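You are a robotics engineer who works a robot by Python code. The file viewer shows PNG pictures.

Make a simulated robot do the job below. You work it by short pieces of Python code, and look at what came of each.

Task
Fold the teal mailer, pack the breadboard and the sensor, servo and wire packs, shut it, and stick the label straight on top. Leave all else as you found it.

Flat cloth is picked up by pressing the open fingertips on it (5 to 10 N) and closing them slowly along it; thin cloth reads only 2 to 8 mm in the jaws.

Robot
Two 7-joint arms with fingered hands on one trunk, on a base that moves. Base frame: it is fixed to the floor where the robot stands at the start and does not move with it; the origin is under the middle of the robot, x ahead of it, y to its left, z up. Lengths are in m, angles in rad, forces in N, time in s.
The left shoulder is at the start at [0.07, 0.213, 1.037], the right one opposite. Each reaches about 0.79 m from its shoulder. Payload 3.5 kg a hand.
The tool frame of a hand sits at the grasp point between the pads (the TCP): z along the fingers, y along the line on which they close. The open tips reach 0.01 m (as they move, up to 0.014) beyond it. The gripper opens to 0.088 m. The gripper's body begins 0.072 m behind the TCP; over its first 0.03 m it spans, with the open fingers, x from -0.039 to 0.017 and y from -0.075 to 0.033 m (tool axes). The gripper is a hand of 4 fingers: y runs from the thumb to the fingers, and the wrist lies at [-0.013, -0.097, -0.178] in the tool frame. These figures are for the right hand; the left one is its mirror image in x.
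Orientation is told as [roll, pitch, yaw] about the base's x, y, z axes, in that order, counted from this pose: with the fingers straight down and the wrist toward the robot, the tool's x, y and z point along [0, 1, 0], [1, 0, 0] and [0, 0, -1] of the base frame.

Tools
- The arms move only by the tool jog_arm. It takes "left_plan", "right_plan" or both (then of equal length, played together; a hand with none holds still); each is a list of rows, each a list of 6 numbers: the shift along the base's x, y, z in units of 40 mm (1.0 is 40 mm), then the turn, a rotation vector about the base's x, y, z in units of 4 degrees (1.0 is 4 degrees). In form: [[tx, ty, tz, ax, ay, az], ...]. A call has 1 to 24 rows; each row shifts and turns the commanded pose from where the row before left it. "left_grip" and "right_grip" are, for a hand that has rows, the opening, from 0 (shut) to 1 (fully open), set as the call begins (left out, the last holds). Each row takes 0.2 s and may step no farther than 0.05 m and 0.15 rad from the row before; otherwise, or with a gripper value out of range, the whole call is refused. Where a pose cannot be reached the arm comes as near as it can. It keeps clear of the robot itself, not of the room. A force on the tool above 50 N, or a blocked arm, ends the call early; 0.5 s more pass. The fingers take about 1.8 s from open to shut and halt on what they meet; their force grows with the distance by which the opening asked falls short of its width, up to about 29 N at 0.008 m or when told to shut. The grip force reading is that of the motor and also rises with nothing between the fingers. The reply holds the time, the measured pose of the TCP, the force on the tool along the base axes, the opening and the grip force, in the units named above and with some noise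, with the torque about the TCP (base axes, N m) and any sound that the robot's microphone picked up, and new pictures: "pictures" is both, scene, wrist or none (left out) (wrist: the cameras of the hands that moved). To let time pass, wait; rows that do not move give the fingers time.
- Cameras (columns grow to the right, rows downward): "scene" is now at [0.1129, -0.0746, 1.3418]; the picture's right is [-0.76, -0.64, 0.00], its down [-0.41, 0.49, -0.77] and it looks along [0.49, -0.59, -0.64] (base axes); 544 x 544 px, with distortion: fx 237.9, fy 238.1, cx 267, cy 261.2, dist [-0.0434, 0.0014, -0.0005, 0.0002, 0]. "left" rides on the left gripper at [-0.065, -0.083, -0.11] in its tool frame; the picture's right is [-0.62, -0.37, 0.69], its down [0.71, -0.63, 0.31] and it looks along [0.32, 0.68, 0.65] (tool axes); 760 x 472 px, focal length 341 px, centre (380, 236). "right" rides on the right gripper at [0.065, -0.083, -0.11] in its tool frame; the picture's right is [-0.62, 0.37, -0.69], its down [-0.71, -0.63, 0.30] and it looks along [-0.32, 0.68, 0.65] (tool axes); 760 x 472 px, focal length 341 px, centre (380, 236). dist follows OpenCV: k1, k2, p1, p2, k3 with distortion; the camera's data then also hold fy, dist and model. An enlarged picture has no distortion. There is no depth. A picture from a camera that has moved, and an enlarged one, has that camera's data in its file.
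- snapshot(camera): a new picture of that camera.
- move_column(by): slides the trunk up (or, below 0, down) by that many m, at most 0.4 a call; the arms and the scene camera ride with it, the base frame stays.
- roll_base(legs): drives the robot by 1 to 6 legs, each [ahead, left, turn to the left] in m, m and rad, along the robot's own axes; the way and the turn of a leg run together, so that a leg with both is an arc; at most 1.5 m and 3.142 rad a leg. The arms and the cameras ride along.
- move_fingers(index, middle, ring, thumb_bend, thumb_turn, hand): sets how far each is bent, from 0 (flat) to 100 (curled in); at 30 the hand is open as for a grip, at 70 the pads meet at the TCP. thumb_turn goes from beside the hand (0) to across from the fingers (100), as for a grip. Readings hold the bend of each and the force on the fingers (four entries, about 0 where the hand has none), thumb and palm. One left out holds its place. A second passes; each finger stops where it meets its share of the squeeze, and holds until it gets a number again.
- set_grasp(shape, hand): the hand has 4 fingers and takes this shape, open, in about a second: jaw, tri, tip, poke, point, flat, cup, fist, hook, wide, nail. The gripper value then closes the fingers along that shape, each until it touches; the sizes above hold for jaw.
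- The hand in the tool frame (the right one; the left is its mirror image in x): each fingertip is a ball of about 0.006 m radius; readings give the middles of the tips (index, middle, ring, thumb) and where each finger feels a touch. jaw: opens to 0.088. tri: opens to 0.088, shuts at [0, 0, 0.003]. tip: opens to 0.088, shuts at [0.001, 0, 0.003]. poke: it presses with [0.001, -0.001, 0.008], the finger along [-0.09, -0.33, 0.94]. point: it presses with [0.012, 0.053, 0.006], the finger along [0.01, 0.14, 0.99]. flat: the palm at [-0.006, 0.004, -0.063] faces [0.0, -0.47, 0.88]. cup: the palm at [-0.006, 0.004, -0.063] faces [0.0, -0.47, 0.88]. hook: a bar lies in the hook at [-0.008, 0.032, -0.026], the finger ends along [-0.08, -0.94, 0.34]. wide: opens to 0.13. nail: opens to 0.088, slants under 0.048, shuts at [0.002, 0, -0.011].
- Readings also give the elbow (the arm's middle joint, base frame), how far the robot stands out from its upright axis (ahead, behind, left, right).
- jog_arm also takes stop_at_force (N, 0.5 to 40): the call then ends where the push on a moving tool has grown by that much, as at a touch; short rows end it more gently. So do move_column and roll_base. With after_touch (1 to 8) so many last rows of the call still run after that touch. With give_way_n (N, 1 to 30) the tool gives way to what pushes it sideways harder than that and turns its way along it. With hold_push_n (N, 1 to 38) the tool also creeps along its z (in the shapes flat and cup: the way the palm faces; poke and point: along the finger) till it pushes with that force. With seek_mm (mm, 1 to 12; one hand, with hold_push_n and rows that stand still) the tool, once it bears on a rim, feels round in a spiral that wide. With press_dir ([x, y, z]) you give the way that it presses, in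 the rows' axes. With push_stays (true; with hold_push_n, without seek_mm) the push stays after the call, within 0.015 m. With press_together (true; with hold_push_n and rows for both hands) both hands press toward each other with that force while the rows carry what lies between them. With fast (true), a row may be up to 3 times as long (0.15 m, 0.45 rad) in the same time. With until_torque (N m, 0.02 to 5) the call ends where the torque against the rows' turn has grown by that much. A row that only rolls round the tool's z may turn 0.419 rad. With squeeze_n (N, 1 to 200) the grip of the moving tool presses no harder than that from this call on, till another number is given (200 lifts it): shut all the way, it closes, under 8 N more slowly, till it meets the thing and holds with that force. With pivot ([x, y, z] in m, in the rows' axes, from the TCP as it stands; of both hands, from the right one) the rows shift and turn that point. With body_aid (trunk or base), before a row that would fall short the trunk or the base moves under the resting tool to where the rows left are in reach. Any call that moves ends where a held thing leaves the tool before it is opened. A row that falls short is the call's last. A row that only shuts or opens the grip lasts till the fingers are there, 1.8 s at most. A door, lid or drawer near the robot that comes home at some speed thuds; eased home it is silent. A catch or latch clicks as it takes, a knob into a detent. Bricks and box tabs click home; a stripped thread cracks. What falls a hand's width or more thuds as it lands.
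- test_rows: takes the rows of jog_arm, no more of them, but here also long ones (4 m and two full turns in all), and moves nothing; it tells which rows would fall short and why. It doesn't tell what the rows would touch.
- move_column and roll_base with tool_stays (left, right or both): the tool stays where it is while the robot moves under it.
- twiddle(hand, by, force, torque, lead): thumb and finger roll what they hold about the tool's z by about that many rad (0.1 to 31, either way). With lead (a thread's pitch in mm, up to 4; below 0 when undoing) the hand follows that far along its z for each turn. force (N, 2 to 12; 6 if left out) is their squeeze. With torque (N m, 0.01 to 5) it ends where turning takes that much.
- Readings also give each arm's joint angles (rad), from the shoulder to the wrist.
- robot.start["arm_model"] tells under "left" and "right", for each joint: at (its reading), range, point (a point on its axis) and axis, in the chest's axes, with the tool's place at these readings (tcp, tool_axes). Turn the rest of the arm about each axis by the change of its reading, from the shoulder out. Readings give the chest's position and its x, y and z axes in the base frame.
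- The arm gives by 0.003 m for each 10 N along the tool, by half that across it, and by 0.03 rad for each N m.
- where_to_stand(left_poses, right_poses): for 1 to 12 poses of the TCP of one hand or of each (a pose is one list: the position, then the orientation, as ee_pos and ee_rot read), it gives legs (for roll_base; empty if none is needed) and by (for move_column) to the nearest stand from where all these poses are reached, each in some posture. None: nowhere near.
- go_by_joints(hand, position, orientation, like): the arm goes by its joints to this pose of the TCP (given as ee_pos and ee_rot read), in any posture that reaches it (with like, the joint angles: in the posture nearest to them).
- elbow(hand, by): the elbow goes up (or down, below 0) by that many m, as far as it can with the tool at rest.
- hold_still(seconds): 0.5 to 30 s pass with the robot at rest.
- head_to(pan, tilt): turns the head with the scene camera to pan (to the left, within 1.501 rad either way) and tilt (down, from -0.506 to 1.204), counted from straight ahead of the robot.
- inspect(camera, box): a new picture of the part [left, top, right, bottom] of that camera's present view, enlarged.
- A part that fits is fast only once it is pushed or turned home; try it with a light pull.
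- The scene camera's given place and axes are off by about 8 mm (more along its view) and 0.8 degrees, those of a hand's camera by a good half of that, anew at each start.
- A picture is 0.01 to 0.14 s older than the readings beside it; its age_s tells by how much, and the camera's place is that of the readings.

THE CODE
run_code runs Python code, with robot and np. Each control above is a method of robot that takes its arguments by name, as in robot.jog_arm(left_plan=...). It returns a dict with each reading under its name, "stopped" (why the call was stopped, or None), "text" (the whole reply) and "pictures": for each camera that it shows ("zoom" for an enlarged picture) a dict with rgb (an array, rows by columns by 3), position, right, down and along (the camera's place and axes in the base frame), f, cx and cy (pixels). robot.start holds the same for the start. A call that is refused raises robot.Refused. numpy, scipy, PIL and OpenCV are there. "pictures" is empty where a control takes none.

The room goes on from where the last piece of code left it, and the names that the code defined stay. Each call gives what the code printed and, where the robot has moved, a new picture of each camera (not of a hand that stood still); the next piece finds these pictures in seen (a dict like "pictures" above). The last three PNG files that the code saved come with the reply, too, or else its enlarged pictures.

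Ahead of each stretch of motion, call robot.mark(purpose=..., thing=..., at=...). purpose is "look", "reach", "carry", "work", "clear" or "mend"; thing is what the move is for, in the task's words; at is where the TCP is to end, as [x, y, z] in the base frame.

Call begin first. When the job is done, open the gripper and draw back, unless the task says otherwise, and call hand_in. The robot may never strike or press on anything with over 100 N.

Request:
begin()

```text
The code runs in /workdir/runs/start0.
time_s: 0.0
left_ee_pos: [0.5609, -0.0413, 0.9693]
left_ee_rot: [0.001, 0.001, 0.001]
left_contact_force: [-0.7, -0.3, -0.1]
left_moment: [0.01, 0.03, -0.01]
left_width: 0.0876
left_finger_force: 0.1
left_shape: jaw
left_bend: [30.0, 30.0, 30.0, 30.0, 97.0]
left_finger forces: [0.0, 0.0, 0.0, 0.0, 0.0, 0.0]
left_fingertips: [[-0.0049, 0.0492, 0.0018], [0.0093, 0.0504, 0.0031], [0.0234, 0.0496, -0.0005], [-0.0008, -0.0499, 0.0007]]
left_joint angles: [2.386, -0.119, 0.967, 1.37, 0.983, -0.281, -0.047]
left_elbow: [0.284, 0.1548, 1.2352]
right_ee_pos: [0.2135, -0.6436, 0.9418]
right_ee_rot: [0.002, 0.002, 0.0]
right_contact_force: [-0.1, -0.4, 0.3]
right_moment: [0.01, 0.02, 0.01]
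right_width: 0.0877
right_finger_force: 0.0
right_shape: jaw
right_bend: [30.0, 30.0, 30.0, 30.0, 97.0]
right_finger forces: [0.0, 0.1, 0.0, 0.0, 0.0, 0.0]
right_fingertips: [[0.0048, 0.0489, 0.0014], [-0.0089, 0.0501, 0.0023], [-0.0224, 0.0499, -0.0002], [0.0, -0.0499, 0.0006]]
right_joint angles: [2.951, 0.712, -1.726, 1.433, -1.274, -0.578, -0.707]
right_elbow: [0.1053, -0.4285, 1.2389]
trunk travel left (down, up): [-0.6, 0.24]
robot x, y, heading: [-0.0012, -0.0044, 0.005]
stands out: [0.625, 0.265, 0.269, 0.706]
chest position: [0.0019, -0.0021, 1.0366]
chest axes: [[1.0, 0.0, -0.0021], [0.0, 1.0, 0.0024], [0.0021, -0.0024, 1.0]]
head pan, tilt: [-0.871, 0.691]
at 0 s; pictures: scene, right, left
```

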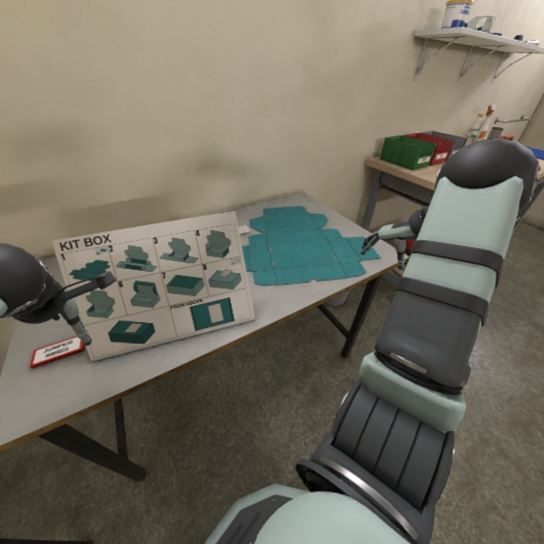

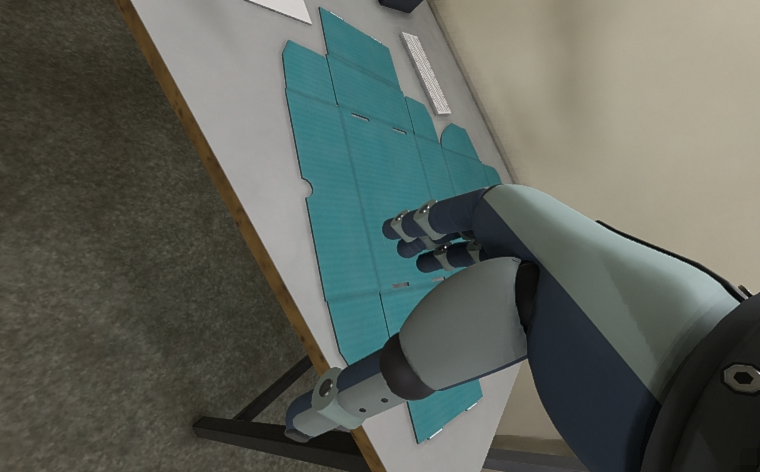

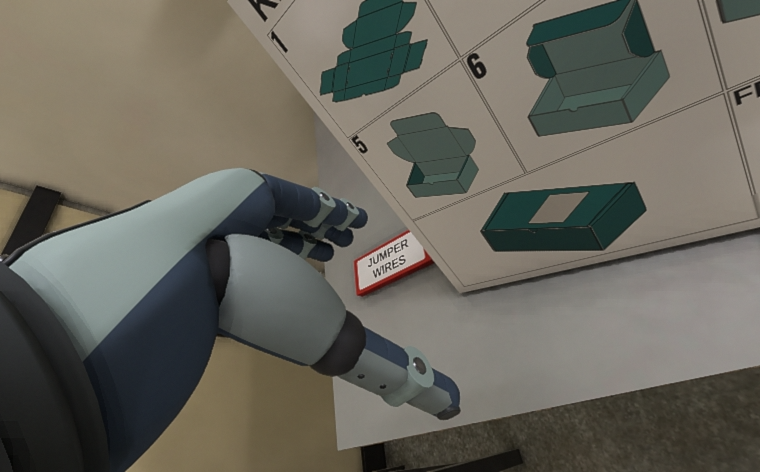

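```python
from PIL import Image
import json
print(robot.start.keys())
for k,v in robot.start['pictures'].items():
    print(k, {a:b for a,b in v.items() if a!='rgb'})
print(robot.start['arm_model'])
z=robot.inspect(camera='scene', box=[40,190,280,380])
Image.fromarray(z['pictures']['zoom']['rgb']).save('a.png')
print({a:b for a,b in z['pictures']['zoom'].items() if a!='rgb'}, z['pictures']['zoom']['rgb'].shape)
z=robot.inspect(camera='scene', box=[220,170,420,320])
Image.fromarray(z['pictures']['zoom']['rgb']).save('b.png')
print(z['text'])
```

```text
dict_keys(['stopped', 'text', 'time_s', 'left_ee_pos', 'left_ee_rot', 'left_contact_force', 'left_moment', 'left_width', 'left_finger_force', 'left_shape', 'left_bend', 'left_finger forces', 'left_fingertips', 'left_joint angles', 'left_elbow', 'right_ee_pos', 'right_ee_rot', 'right_contact_force', 'right_moment', 'right_width', 'right_finger_force', 'right_shape', 'right_bend', 'right_finger forces', 'right_fingertips', 'right_joint angles', 'right_elbow', 'trunk travel left (down, up)', 'robot x, y, heading', 'stands out', 'chest position', 'chest axes', 'head pan, tilt', 'pictures', 'arm_model'])
scene {'position': array([ 0.1129, -0.0746,  1.3418]), 'right': array([-0.7647, -0.6444,  0.    ]), 'down': array([-0.4126,  0.4895, -0.7682]), 'along': array([ 0.495 , -0.5874, -0.6402]), 'f': 237.9, 'cx': 267.0, 'cy': 261.2, 'fy': 238.1, 'dist': array([-0.0434,  0.0014, -0.0005,  0.0002,  0.    ]), 'model': 'radial', 'age_s': 0.077}
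right {'position': array([ 0.1306, -0.5776,  1.0522]), 'right': array([ 0.3694, -0.6214,  0.6909]), 'down': array([-0.6308, -0.7137, -0.3047]), 'along': array([ 0.6824, -0.3234, -0.6556]), 'f': 340.8, 'cx': 380.0, 'cy': 236.0, 'age_s': 0.084}
left {'position': array([ 0.4781, -0.1071,  1.0795]), 'right': array([-0.3695, -0.6186, -0.6934]), 'down': array([-0.6306,  0.715 , -0.3019]), 'along': array([ 0.6824,  0.3258, -0.6543]), 'f': 340.8, 'cx': 380.0, 'cy': 236.0, 'age_s': 0.097}
{'left': {'at': [2.38517, -0.11833, 0.96709, 1.37096, 0.98349, -0.28047, -0.04747], 'range': [[-1.15192, 2.96706], [-0.40143, 2.56563], [-2.56563, 2.56563], [0.03491, 2.51327], [-1.46608, 1.46608], [-2.00713, 2.00713], [-3.00197, 3.00197]], 'point': [[0.0678, 0.1479, -0.0001], [0.0678, 0.2154, -0.0002], [0.128, 0.2051, 0.0639], [0.2785, 0.1574, 0.2002], [0.4011, -0.0241, 0.1558], [0.4591, -0.0233, 0.1125], [0.4923, -0.0235, 0.0687]], 'axis': [[0.0, -1.0, 0.0024], [-0.7287, 0.0017, 0.6848], [-0.68, 0.1162, -0.7239], [0.6458, 0.5625, -0.5163], [0.5975, 0.0486, 0.8004], [0.0377, -0.9988, 0.0325], [-0.6043, 0.0031, 0.7968]], 'slides': [False, False, False, False, False, False, False], 'tcp': [0.5565, -0.0366, -0.065], 'tool_axes': [[0.0001, 1.0, -0.0038], [1.0, -0.0001, 0.0031], [0.0031, -0.0038, -1.0]]}, 'right': {'at': [2.95153, 0.7114, -1.72543, 1.43239, -1.27339, -0.57718, -0.70721], 'range': [[-1.15192, 2.96706], [-0.40143, 2.56563], [-2.56563, 2.56563], [0.03491, 2.51327], [-1.46608, 1.46608], [-2.00713, 2.00713], [-3.00197, 3.00197]], 'point': [[0.0678, -0.1429, 0.0006], [0.0678, -0.2104, 0.0008], [0.0804, -0.268, 0.0668], [0.1017, -0.4242, 0.2034], [0.0515, -0.6244, 0.1176], [0.1121, -0.6501, 0.0876], [0.1453, -0.6503, 0.0437]], 'axis': [[0.0, -1.0, 0.0024], [0.9824, -0.0005, -0.1869], [0.1415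, -0.6511, 0.7457], [0.9519, -0.1173, -0.2831], [-0.1777, 0.5414, -0.8218], [-0.5177, -0.7616, -0.3898], [0.6044, -0.0031, -0.7967]], 'slides': [False, False, False, False, False, False, False], 'tcp': [0.2095, -0.6382, -0.09], 'tool_axes': [[0.0001, 1.0, -0.0038], [1.0, -0.0001, 0.0032], [0.0032, -0.0038, -1.0]]}}
{'position': array([ 0.1129, -0.0746,  1.3418]), 'right': array([-0.7647, -0.6444,  0.    ]), 'down': array([-0.4126,  0.4895, -0.7682]), 'along': array([ 0.495 , -0.5874, -0.6402]), 'f': 510.7, 'cx': 515.7, 'cy': 216.8, 'age_s': 0.077} (544, 544, 3)
2.66 times; it has an f, cx and cy of its own
at 0 s; pictures: a.png, b.png
```

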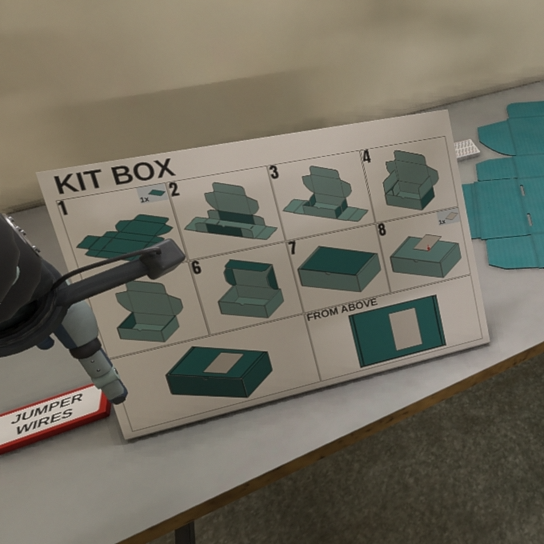

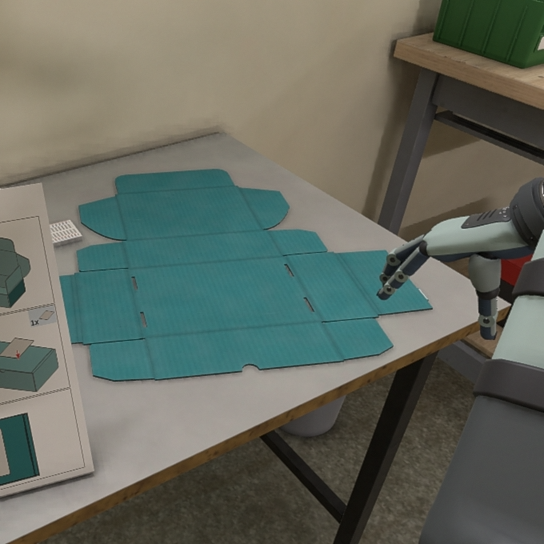

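```python
def zoom(cam, box, name=None, scale=1):
    z=robot.inspect(camera=cam, box=[int(b) for b in box])
    p=z['pictures']['zoom']
    if name:
        im=Image.fromarray(p['rgb'])
        if scale!=1: im=im.resize((int(im.width*scale),int(im.height*scale)),Image.LANCZOS)
        im.save(name)
    return p
zoom('scene',[55,225,160,330],'a.png',2)
zoom('scene',[145,215,250,320],'b.png',2)
zoom('scene',[165,265,260,360],'c.png',2)
```

```text
at 0 s; pictures: a.png, b.png, c.png
```

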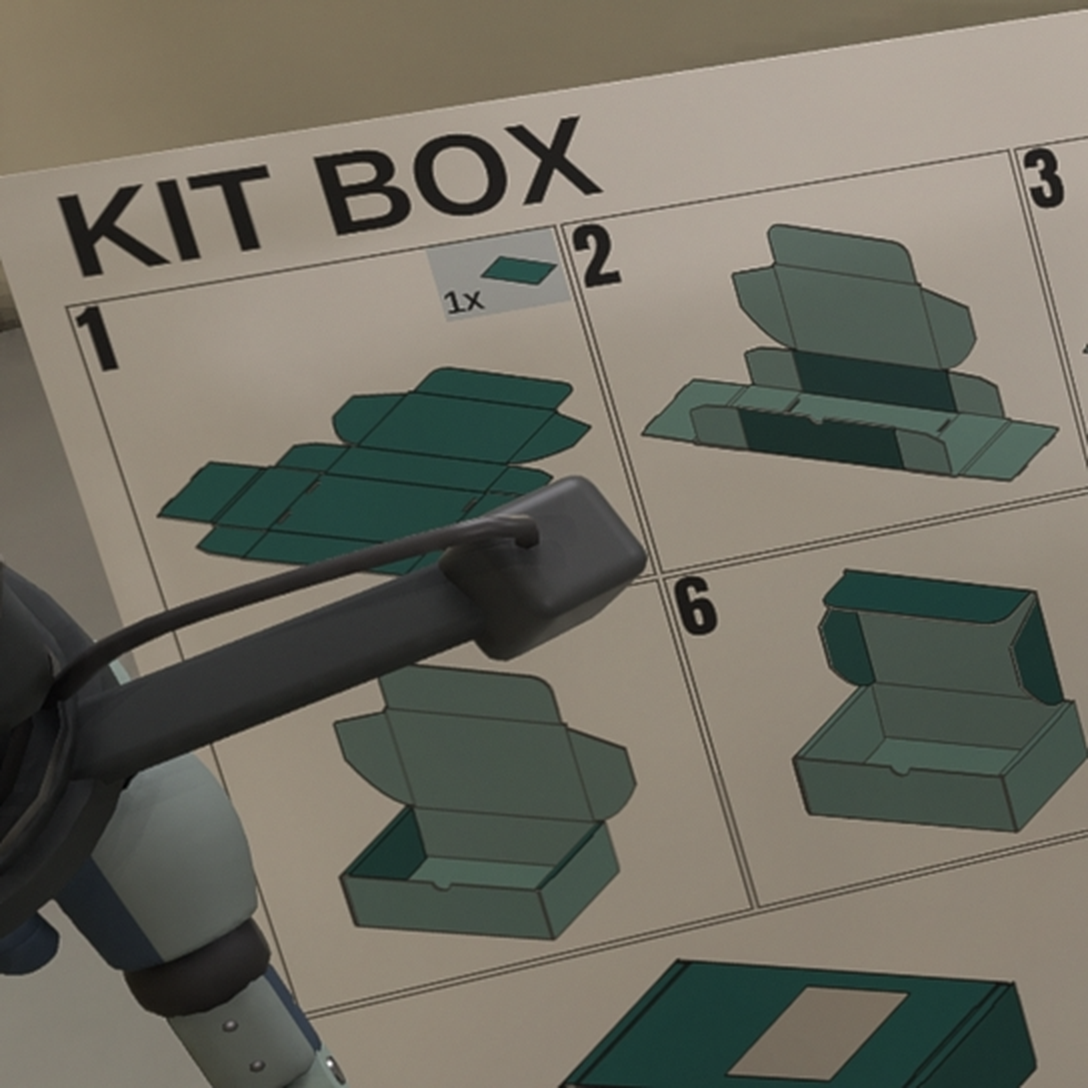

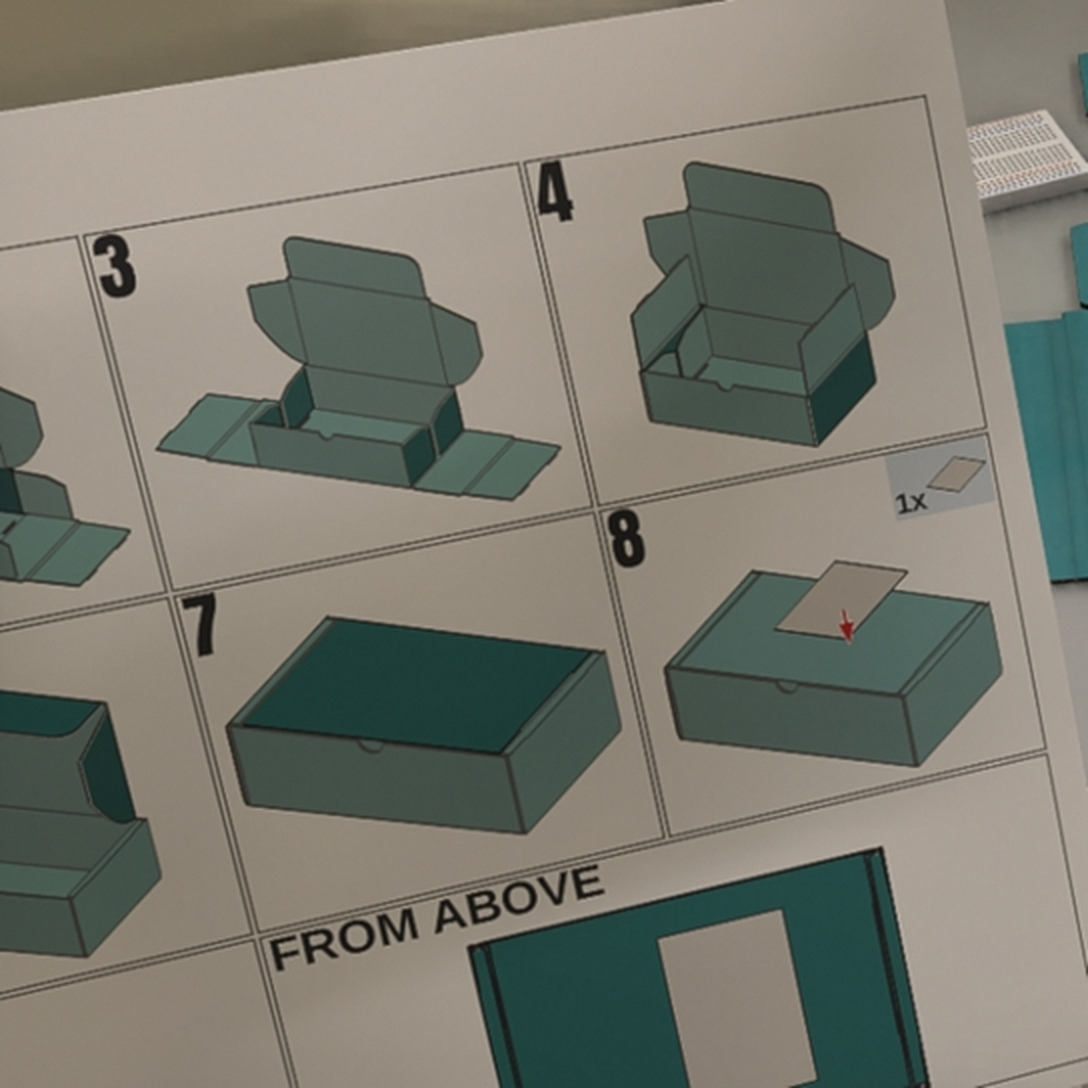

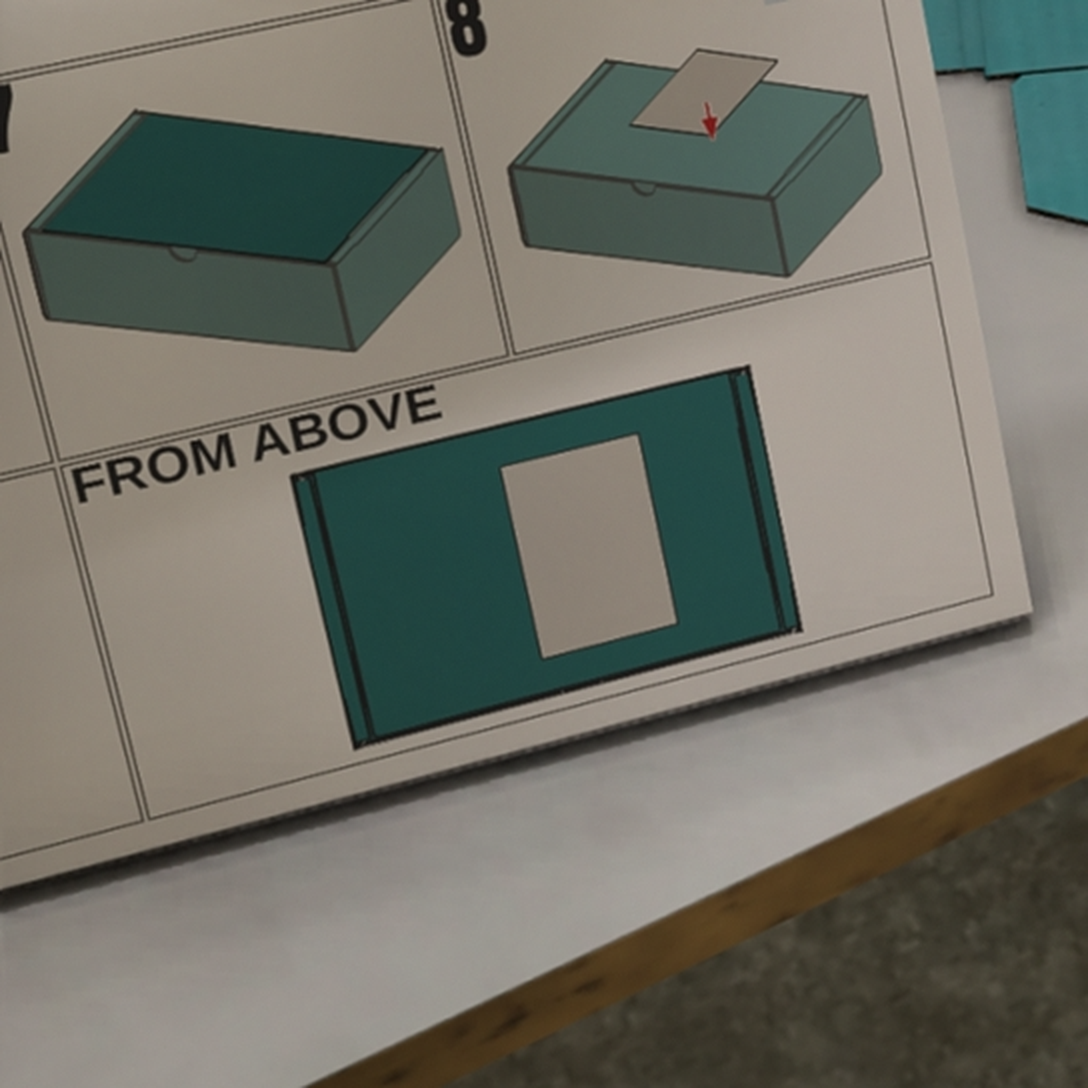

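```python
zoom('left',[300,0,700,260],'a.png',1.5)
zoom('right',[240,0,520,220],'b.png',1.5)
zoom('right',[280,200,520,460],'c.png',1.5)
```

```text
at 0 s; pictures: a.png, b.png, c.png
```

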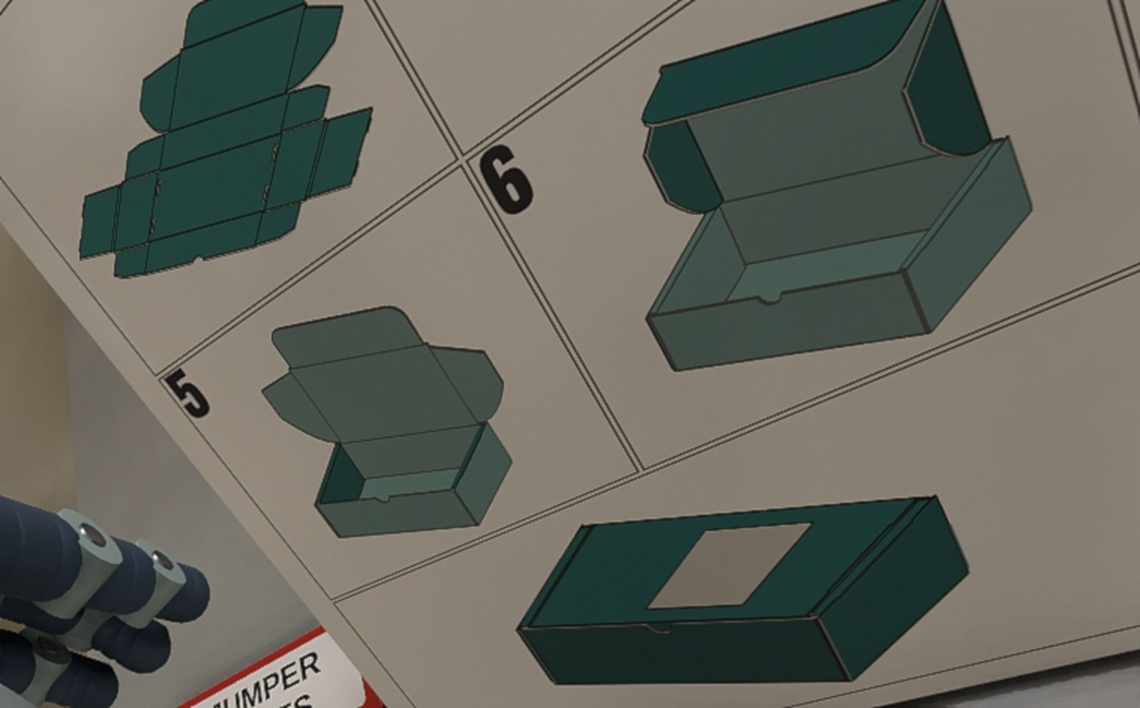

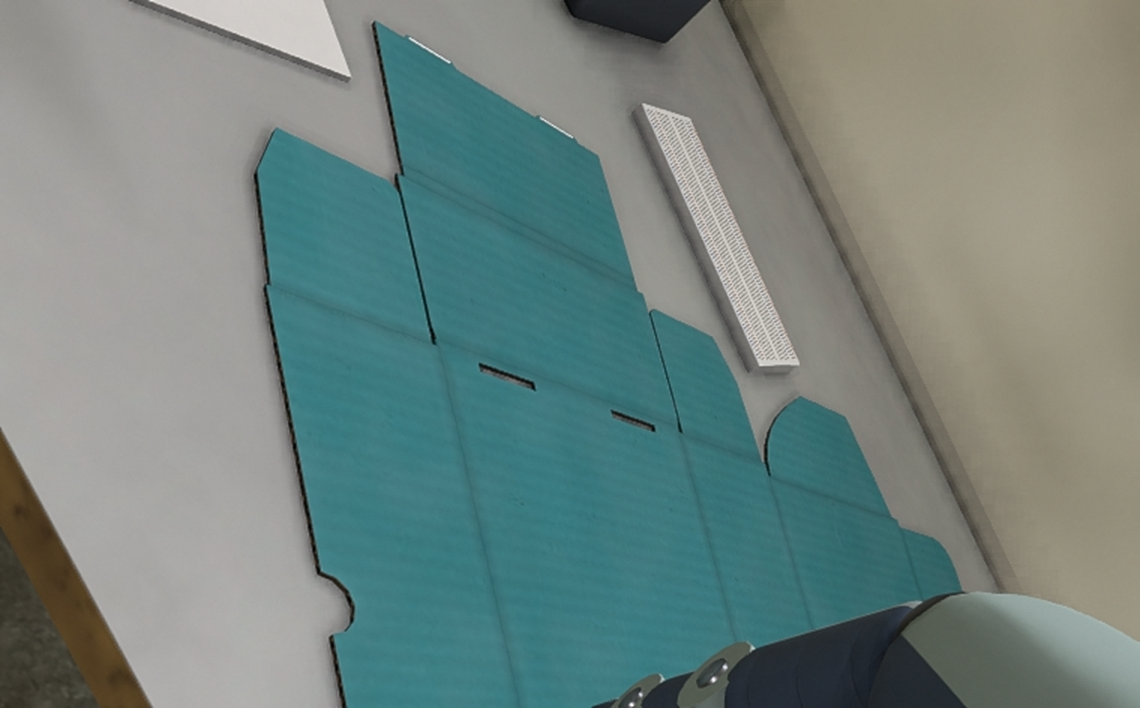

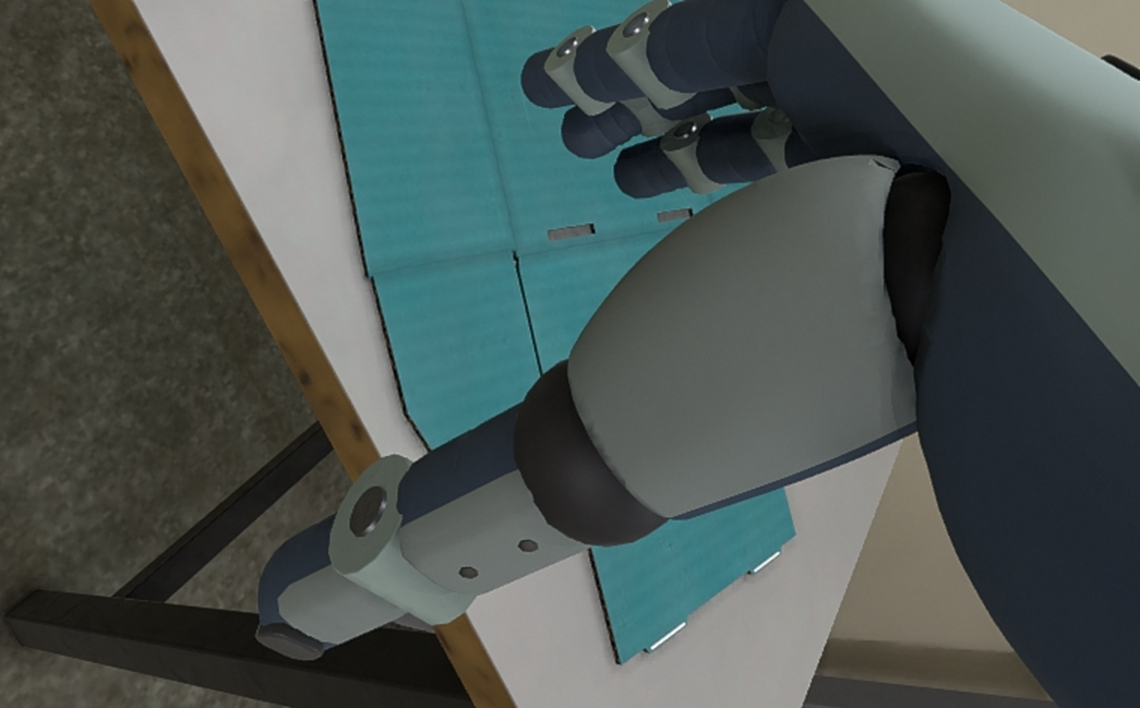

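```python
import cv2
from scipy.spatial.transform import Rotation as Rot
np.set_printoptions(precision=4,suppress=True,linewidth=160)
def ray(p,u,v):
    if 'dist' in p and p.get('dist') is not None:
        K=np.array([[p['f'],0,p['cx']],[0,p.get('fy',p['f']),p['cy']],[0,0,1]])
        x,y=cv2.undistortPoints(np.array([[[u,v]]],float),K,np.array(p['dist'],float))[0,0]
    else:
        x=(u-p['cx'])/p['f']; y=(v-p['cy'])/p['f']
    d=np.array(p['along'])+x*np.array(p['right'])+y*np.array(p['down'])
    return np.array(p['position']),d/np.linalg.norm(d)
def onz(p,u,v,z):
    o,d=ray(p,u,v); return o+d*(z-o[2])/d[2]
def tri(*obs):
    A=np.zeros((3,3));b=np.zeros(3);rs=[]
    for p,u,v in obs:
        o,d=ray(p,u,v);M=np.eye(3)-np.outer(d,d);A+=M;b+=M@o;rs.append((o,M))
    X=np.linalg.solve(A,b)
    return X,[float(np.linalg.norm(M@(X-o))) for o,M in rs]
def proj(p,X):
    X=np.atleast_2d(np.array(X,float))-np.array(p['position'])
    x=X@np.array(p['right']);y=X@np.array(p['down']);z=X@np.array(p['along'])
    x=x/z;y=y/z
    if 'dist' in p and p.get('dist') is not None:
        k1,k2,p1,p2,k3=p['dist'];r2=x*x+y*y;f=1+k1*r2+k2*r2*r2+k3*r2**3
        x,y=x*f+2*p1*x*y+p2*(r2+2*x*x),y*f+p1*(r2+2*y*y)+2*p2*x*y
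        return np.stack([p['f']*x+p['cx'],p.get('fy',p['f'])*y+p['cy']],1)
    return np.stack([p['f']*x+p['cx'],p['f']*y+p['cy']],1)
zs=zoom('scene',[220,170,420,320])
zr=zoom('right',[240,0,520,220])
S0=robot.start['pictures']['scene'];R0=robot.start['pictures']['right'];L0=robot.start['pictures']['left']
k=1.5
pairs={'frontL ear corner':((92,376),(257/k,175/k)),'front wall L':((154,379),(266/k,287/k)),'notchL':((242,370),(319/k,572/k)),'notchR':((260,368),(332/k,636/k)),'slot1':((143,319),(507/k,377/k)),'slot2':((135,283),(633/k,421/k)),'lidflapL':((80,205),(845/k,416/k)),'bb corner':((82,236),(755/k,366/k))}
for n,(a,b) in pairs.items():
    print(n,*tri((zs,*a),(zr,*b)))
```

```text
frontL ear corner [ 0.5115 -0.481   0.7668] [0.0022540266592960983, 0.00225402665929612]
front wall L [ 0.4433 -0.5184  0.7851] [0.003569175608792655, 0.0035691756087925177]
notchL [ 0.3665 -0.5961  0.7917] [0.004254315480415767, 0.004254315480415687]
notchR [ 0.3508 -0.6118  0.7936] [0.0044916518511956, 0.004491651851195713]
slot1 [ 0.521  -0.594   0.7891] [0.00199256711440151, 0.001992567114401638]
slot2 [ 0.5781 -0.6464  0.7913] [0.000934449586285914, 0.0009344495862859832]
lidflapL [ 0.7864 -0.7509  0.7933] [0.002133076508619037, 0.002133076508619367]
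bb corner [ 0.7169 -0.6821  0.7941] [0.0014077753267724932, 0.0014077753267724667]
at 0 s; pictures: 010_zoom.png, 011_zoom.png
```

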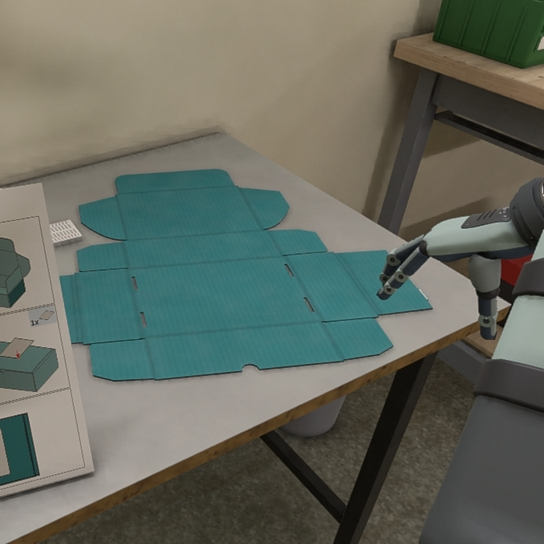

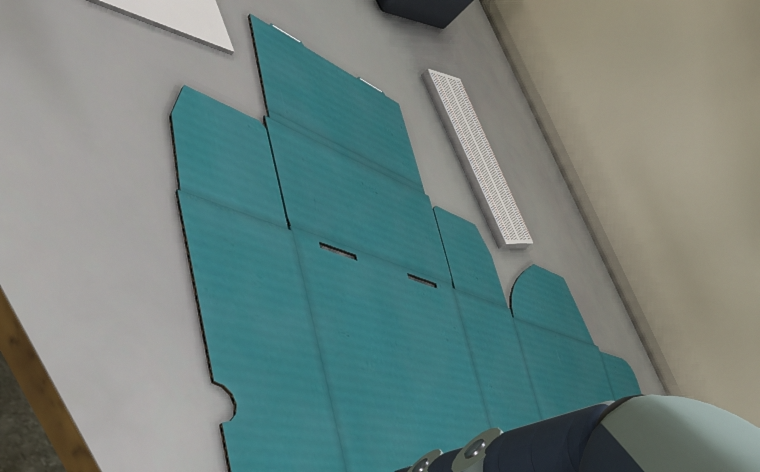

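```python
from PIL import ImageDraw
def topdown(p,z,c,half,yaw=0,res=0.001,name=None,grid=0.1):
    # image up = heading yaw, image right = right-hand
    a=np.array([np.cos(yaw),np.sin(yaw),0]);l=np.array([-np.sin(yaw),np.cos(yaw),0])
    hx,hy=half
    n_r=int(2*hx/res);n_c=int(2*hy/res)
    A,Lf=np.meshgrid(hx-np.arange(n_r)*res,hy-np.arange(n_c)*res,indexing='ij')
    P=np.array([c[0],c[1],z])+A[...,None]*a+Lf[...,None]*l
    uv=proj(p,P.reshape(-1,3)).reshape(n_r,n_c,2).astype(np.float32)
    front=((P-np.array(p['position']))@np.array(p['along']))>0.02
    im=cv2.remap(p['rgb'],uv[...,0],uv[...,1],cv2.INTER_CUBIC)
    im[~front]=0
    I=Image.fromarray(im)
    if grid:
        d=ImageDraw.Draw(I)
        for g in np.arange(-np.floor(hx/grid),np.floor(hx/grid)+1)*grid:
            r=(hx-g)/res; d.line([(0,r),(8,r)],fill=(255,255,0)); d.text((10,r-5),'%.2f'%g,fill=(255,255,0))
            for h in np.arange(-np.floor(hy/grid),np.floor(hy/grid)+1)*grid:
                cc=(hy-h)/res; d.line([(cc-3,r),(cc+3,r)],fill=(255,255,0));d.line([(cc,r-3),(cc,r+3)],fill=(255,255,0))
        for h in np.arange(-np.floor(hy/grid),np.floor(hy/grid)+1)*grid:
            cc=(hy-h)/res; d.text((cc-10,2),'%.2f'%h,fill=(255,255,0))
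    if name: I.save(name)
    return I
topdown(S0,0.79,(0.6,-0.4),(0.7,0.8),0,0.0015,'a.png')
topdown(R0,0.79,(0.6,-0.4),(0.7,0.8),0,0.0015,'b.png')
topdown(L0,0.79,(0.6,-0.4),(0.7,0.8),0,0.0015,'c.png')
```

```text
at 0 s; pictures: a.png, b.png, c.png
```

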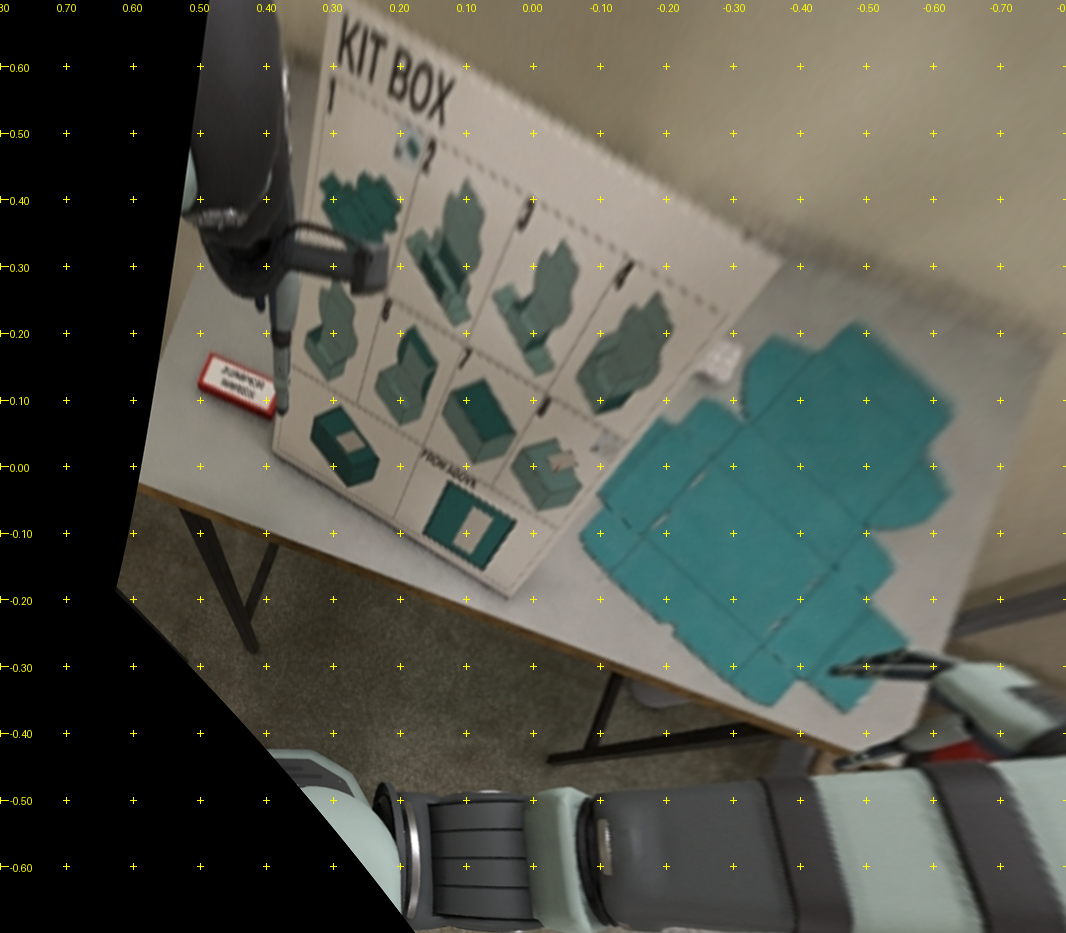

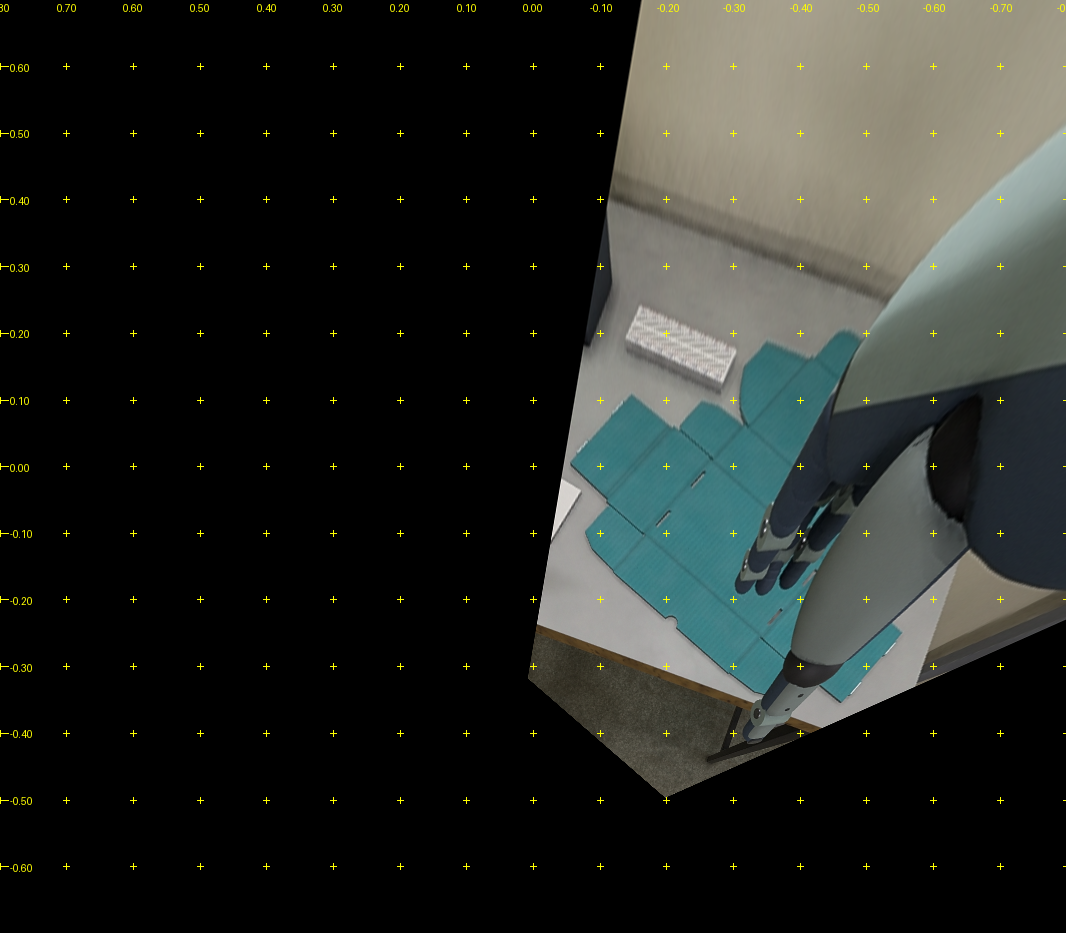

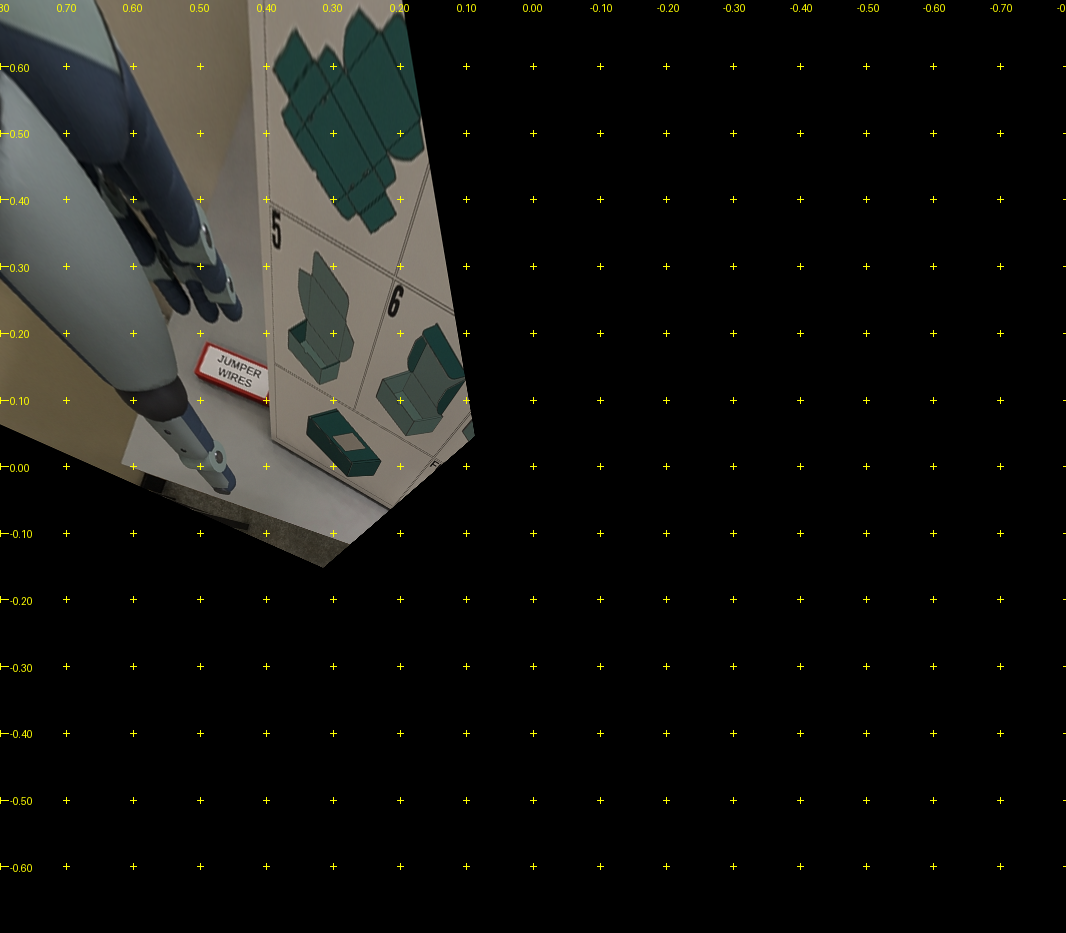

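```python
zoom('right',[270,140,370,240],'a.png',1.5)
zoom('right',[270,0,400,110],'b.png',1.5)
zoom('right',[390,370,510,460],'c.png',1.5)
g={'BL':((92,361),(462,293)),'6':((123,284),(476,66)),'1':((65,258),(277,42)),'x56':((134,318),(525,173))}
for n,(a,b) in g.items(): print(n,*tri((S0,*a),(L0,*b)))
```

```text
BL [ 0.6543 -0.002   0.7591] [0.004348586116877108, 0.00434858611687709]
6 [ 0.7926 -0.1795  0.825 ] [0.006602887533739407, 0.006602887533739566]
1 [ 0.6957 -0.0879  1.0283] [0.0007663556462463125, 0.0007663556462463274]
x56 [ 0.7257 -0.1419  0.7327] [0.007972263834155864, 0.00797226383415576]
at 0 s; pictures: a.png, b.png, c.png
```

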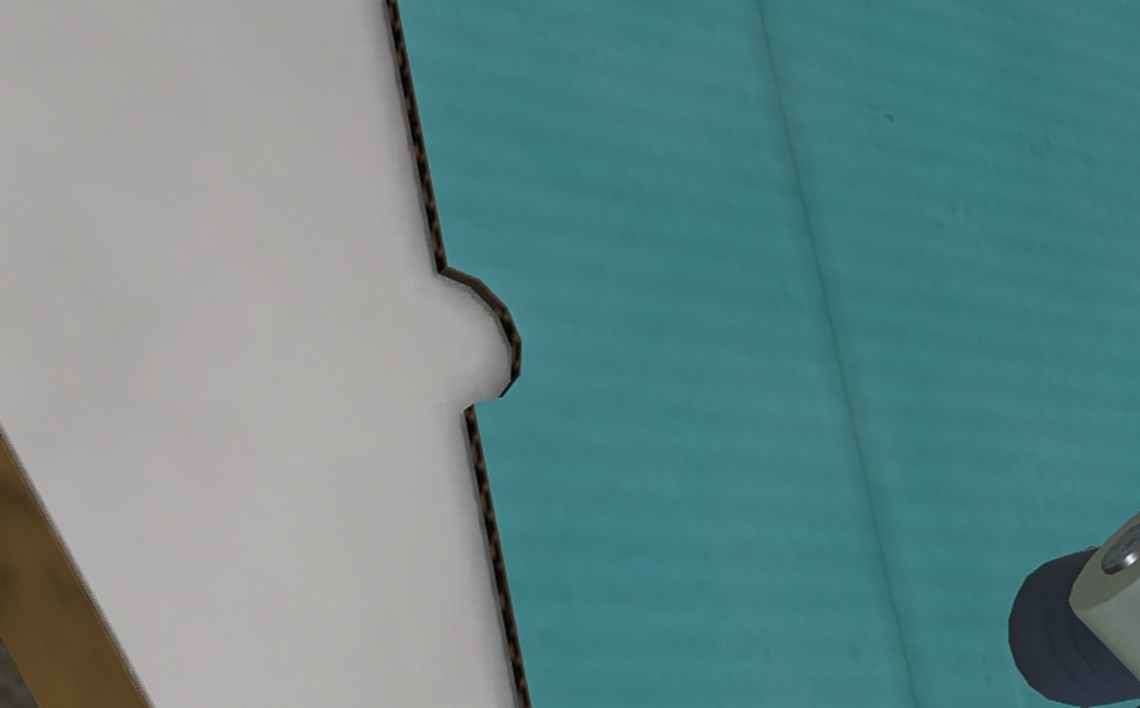

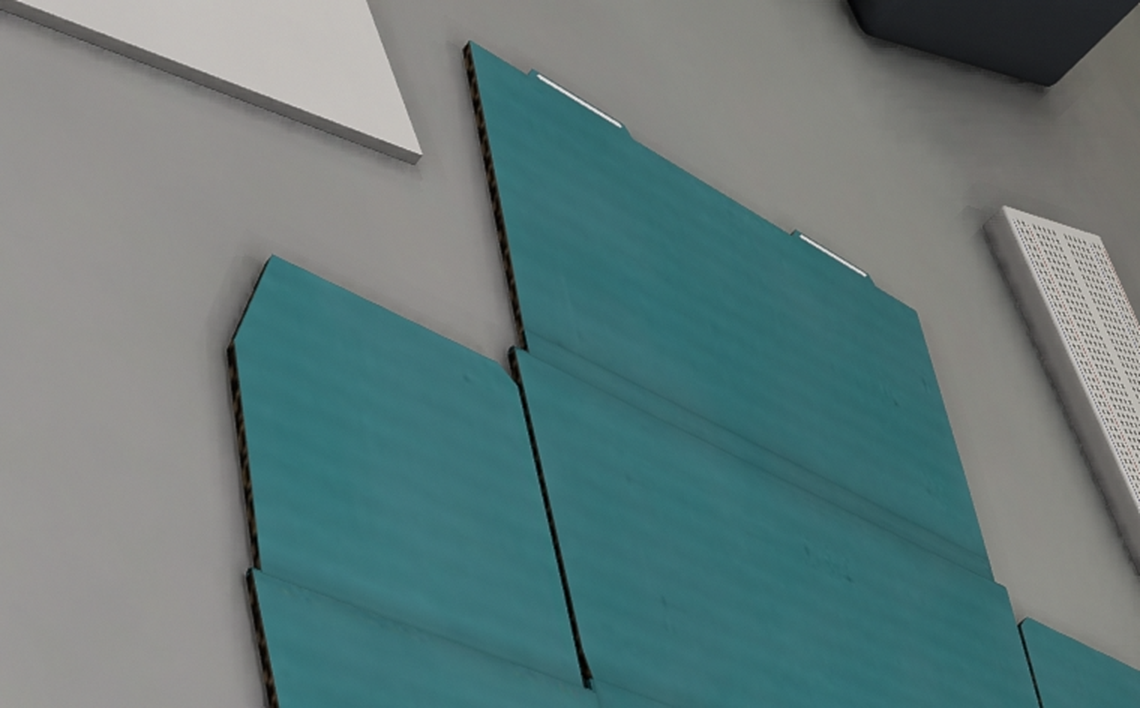

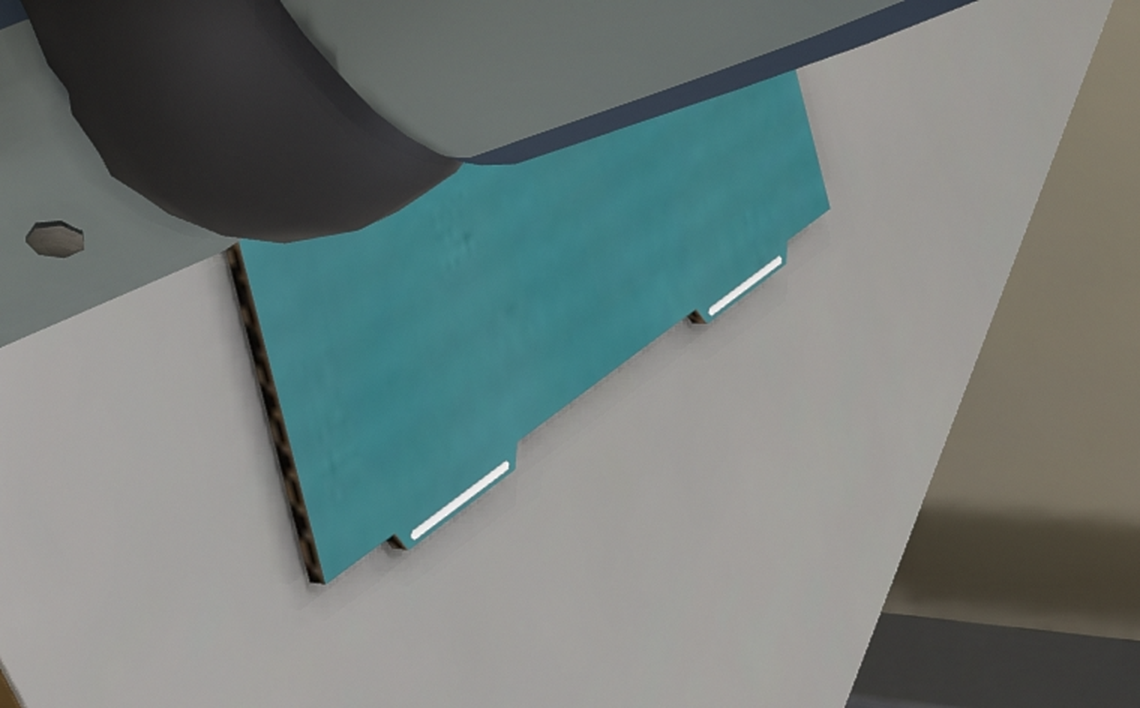

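```python
AM=robot.start['arm_model']
R_ref=np.array([[0,1,0],[1,0,0],[0,0,-1]],float).T  # columns tool x,y,z
def rpy2R(r): return Rot.from_euler('xyz',r).as_matrix()@R_ref
def R2rpy(R): return Rot.from_matrix(R@R_ref.T).as_euler('xyz')
def fk(side,q):
    m=AM[side];R=np.eye(3);t=np.zeros(3);pts=[];axs=[]
    for i in range(7):
        p=np.array(m['point'][i]);a=np.array(m['axis'][i]);a=a/np.linalg.norm(a)
        pts.append(R@p+t);axs.append(R@a)
        Ri=Rot.from_rotvec(a*(q[i]-m['at'][i])).as_matrix()
        t=R@(p-Ri@p)+t;R=R@Ri
    return R@np.array(m['tcp'])+t,R@np.array(m['tool_axes']).T,np.array(pts),np.array(axs)
def ik(side,p,R,q0,it=80):
    rg=np.array(AM[side]['range']);q=np.array(q0,float)
    for _ in range(it):
        t,Rt,pts,axs=fk(side,q)
        e=np.r_[p-t,0.3*Rot.from_matrix(R@Rt.T).as_rotvec()]
        if np.linalg.norm(e)<2e-4:break
        J=np.vstack([np.cross(axs,t-pts).T,0.3*axs.T])
        w=np.ones(7)
        for _ in range(3):
            Jw=J*w
            dq=w*(Jw.T@np.linalg.solve(Jw@Jw.T+1e-4*np.eye(6),e))
            bad=((q<=rg[:,0]+0.03)&(dq<0))|((q>=rg[:,1]-0.03)&(dq>0))
            if not bad.any():break
            w[bad]=0
        n=np.abs(dq).max()
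        if n>0.3:dq*=0.3/n
        q=np.clip(q+dq,rg[:,0]+0.02,rg[:,1]-0.02)
    return q,np.linalg.norm(e)
print(fk('left',robot.start['left_joint angles'])[:2])
# guide plane from its printed rectangle
for n,uv in {'BL':(92,362),'BR':(255,320)}.items(): print(n,onz(S0,*uv,0.79))
BL=onz(S0,92,362,0.79);BR=onz(S0,255,320,0.79)
e=(BL-BR)/np.linalg.norm(BL-BR)
for n,uv,B in (('TL',(53,241),BL),('TR',(235,211),BR)):
    o,d=ray(S0,*uv); s=((B-o)@e)/(d@e); print(n,o+s*d)
print(onz(R0,*(np.array([307,22])),0.792))
for uv in [(303,191),(398,262),(0,448),(344,357),(145,478),(123,468),(335,305)]:
    print(uv,onz(S0,*uv,0.79),onz(S0,*uv,0.0))
zoom('scene',[330,80,544,300],'a.png',1.5)
zoom('scene',[0,220,200,420],'b.png',1.5)
```

```text
(array([ 0.5566, -0.0369, -0.0645]), array([[ 0.    ,  1.    ,  0.004 ],
       [ 1.    , -0.    , -0.0045],
       [-0.0045,  0.004 , -1.    ]]))
BL [ 0.6191 -0.0081  0.79  ]
BR [ 0.3996 -0.3626  0.79  ]
TL [ 0.7495 -0.0889  1.0491]
TR [ 0.5347 -0.4463  1.0477]
[ 0.5553 -0.468   0.792 ]
(303, 191) [ 0.7826 -1.1846  0.79  ] [ 1.7415 -2.7738 -0.    ]
(398, 262) [ 0.1703 -0.8858  0.79  ] [ 0.2525 -2.0472  0.    ]
(0, 448) [0.5711 0.1935 0.79  ] [1.2271 0.5774 0.    ]
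(344, 357) [ 0.1571 -0.4214  0.79  ] [ 0.2205 -0.9179  0.    ]
(145, 478) [0.318  0.0182 0.79  ] [0.6116 0.151  0.    ]
(123, 468) [0.3611 0.0379 0.79  ] [0.7166 0.1989 0.    ]
(335, 305) [ 0.2533 -0.5557  0.79  ] [ 0.4542 -1.2444  0.    ]
at 0 s; pictures: a.png, b.png
```

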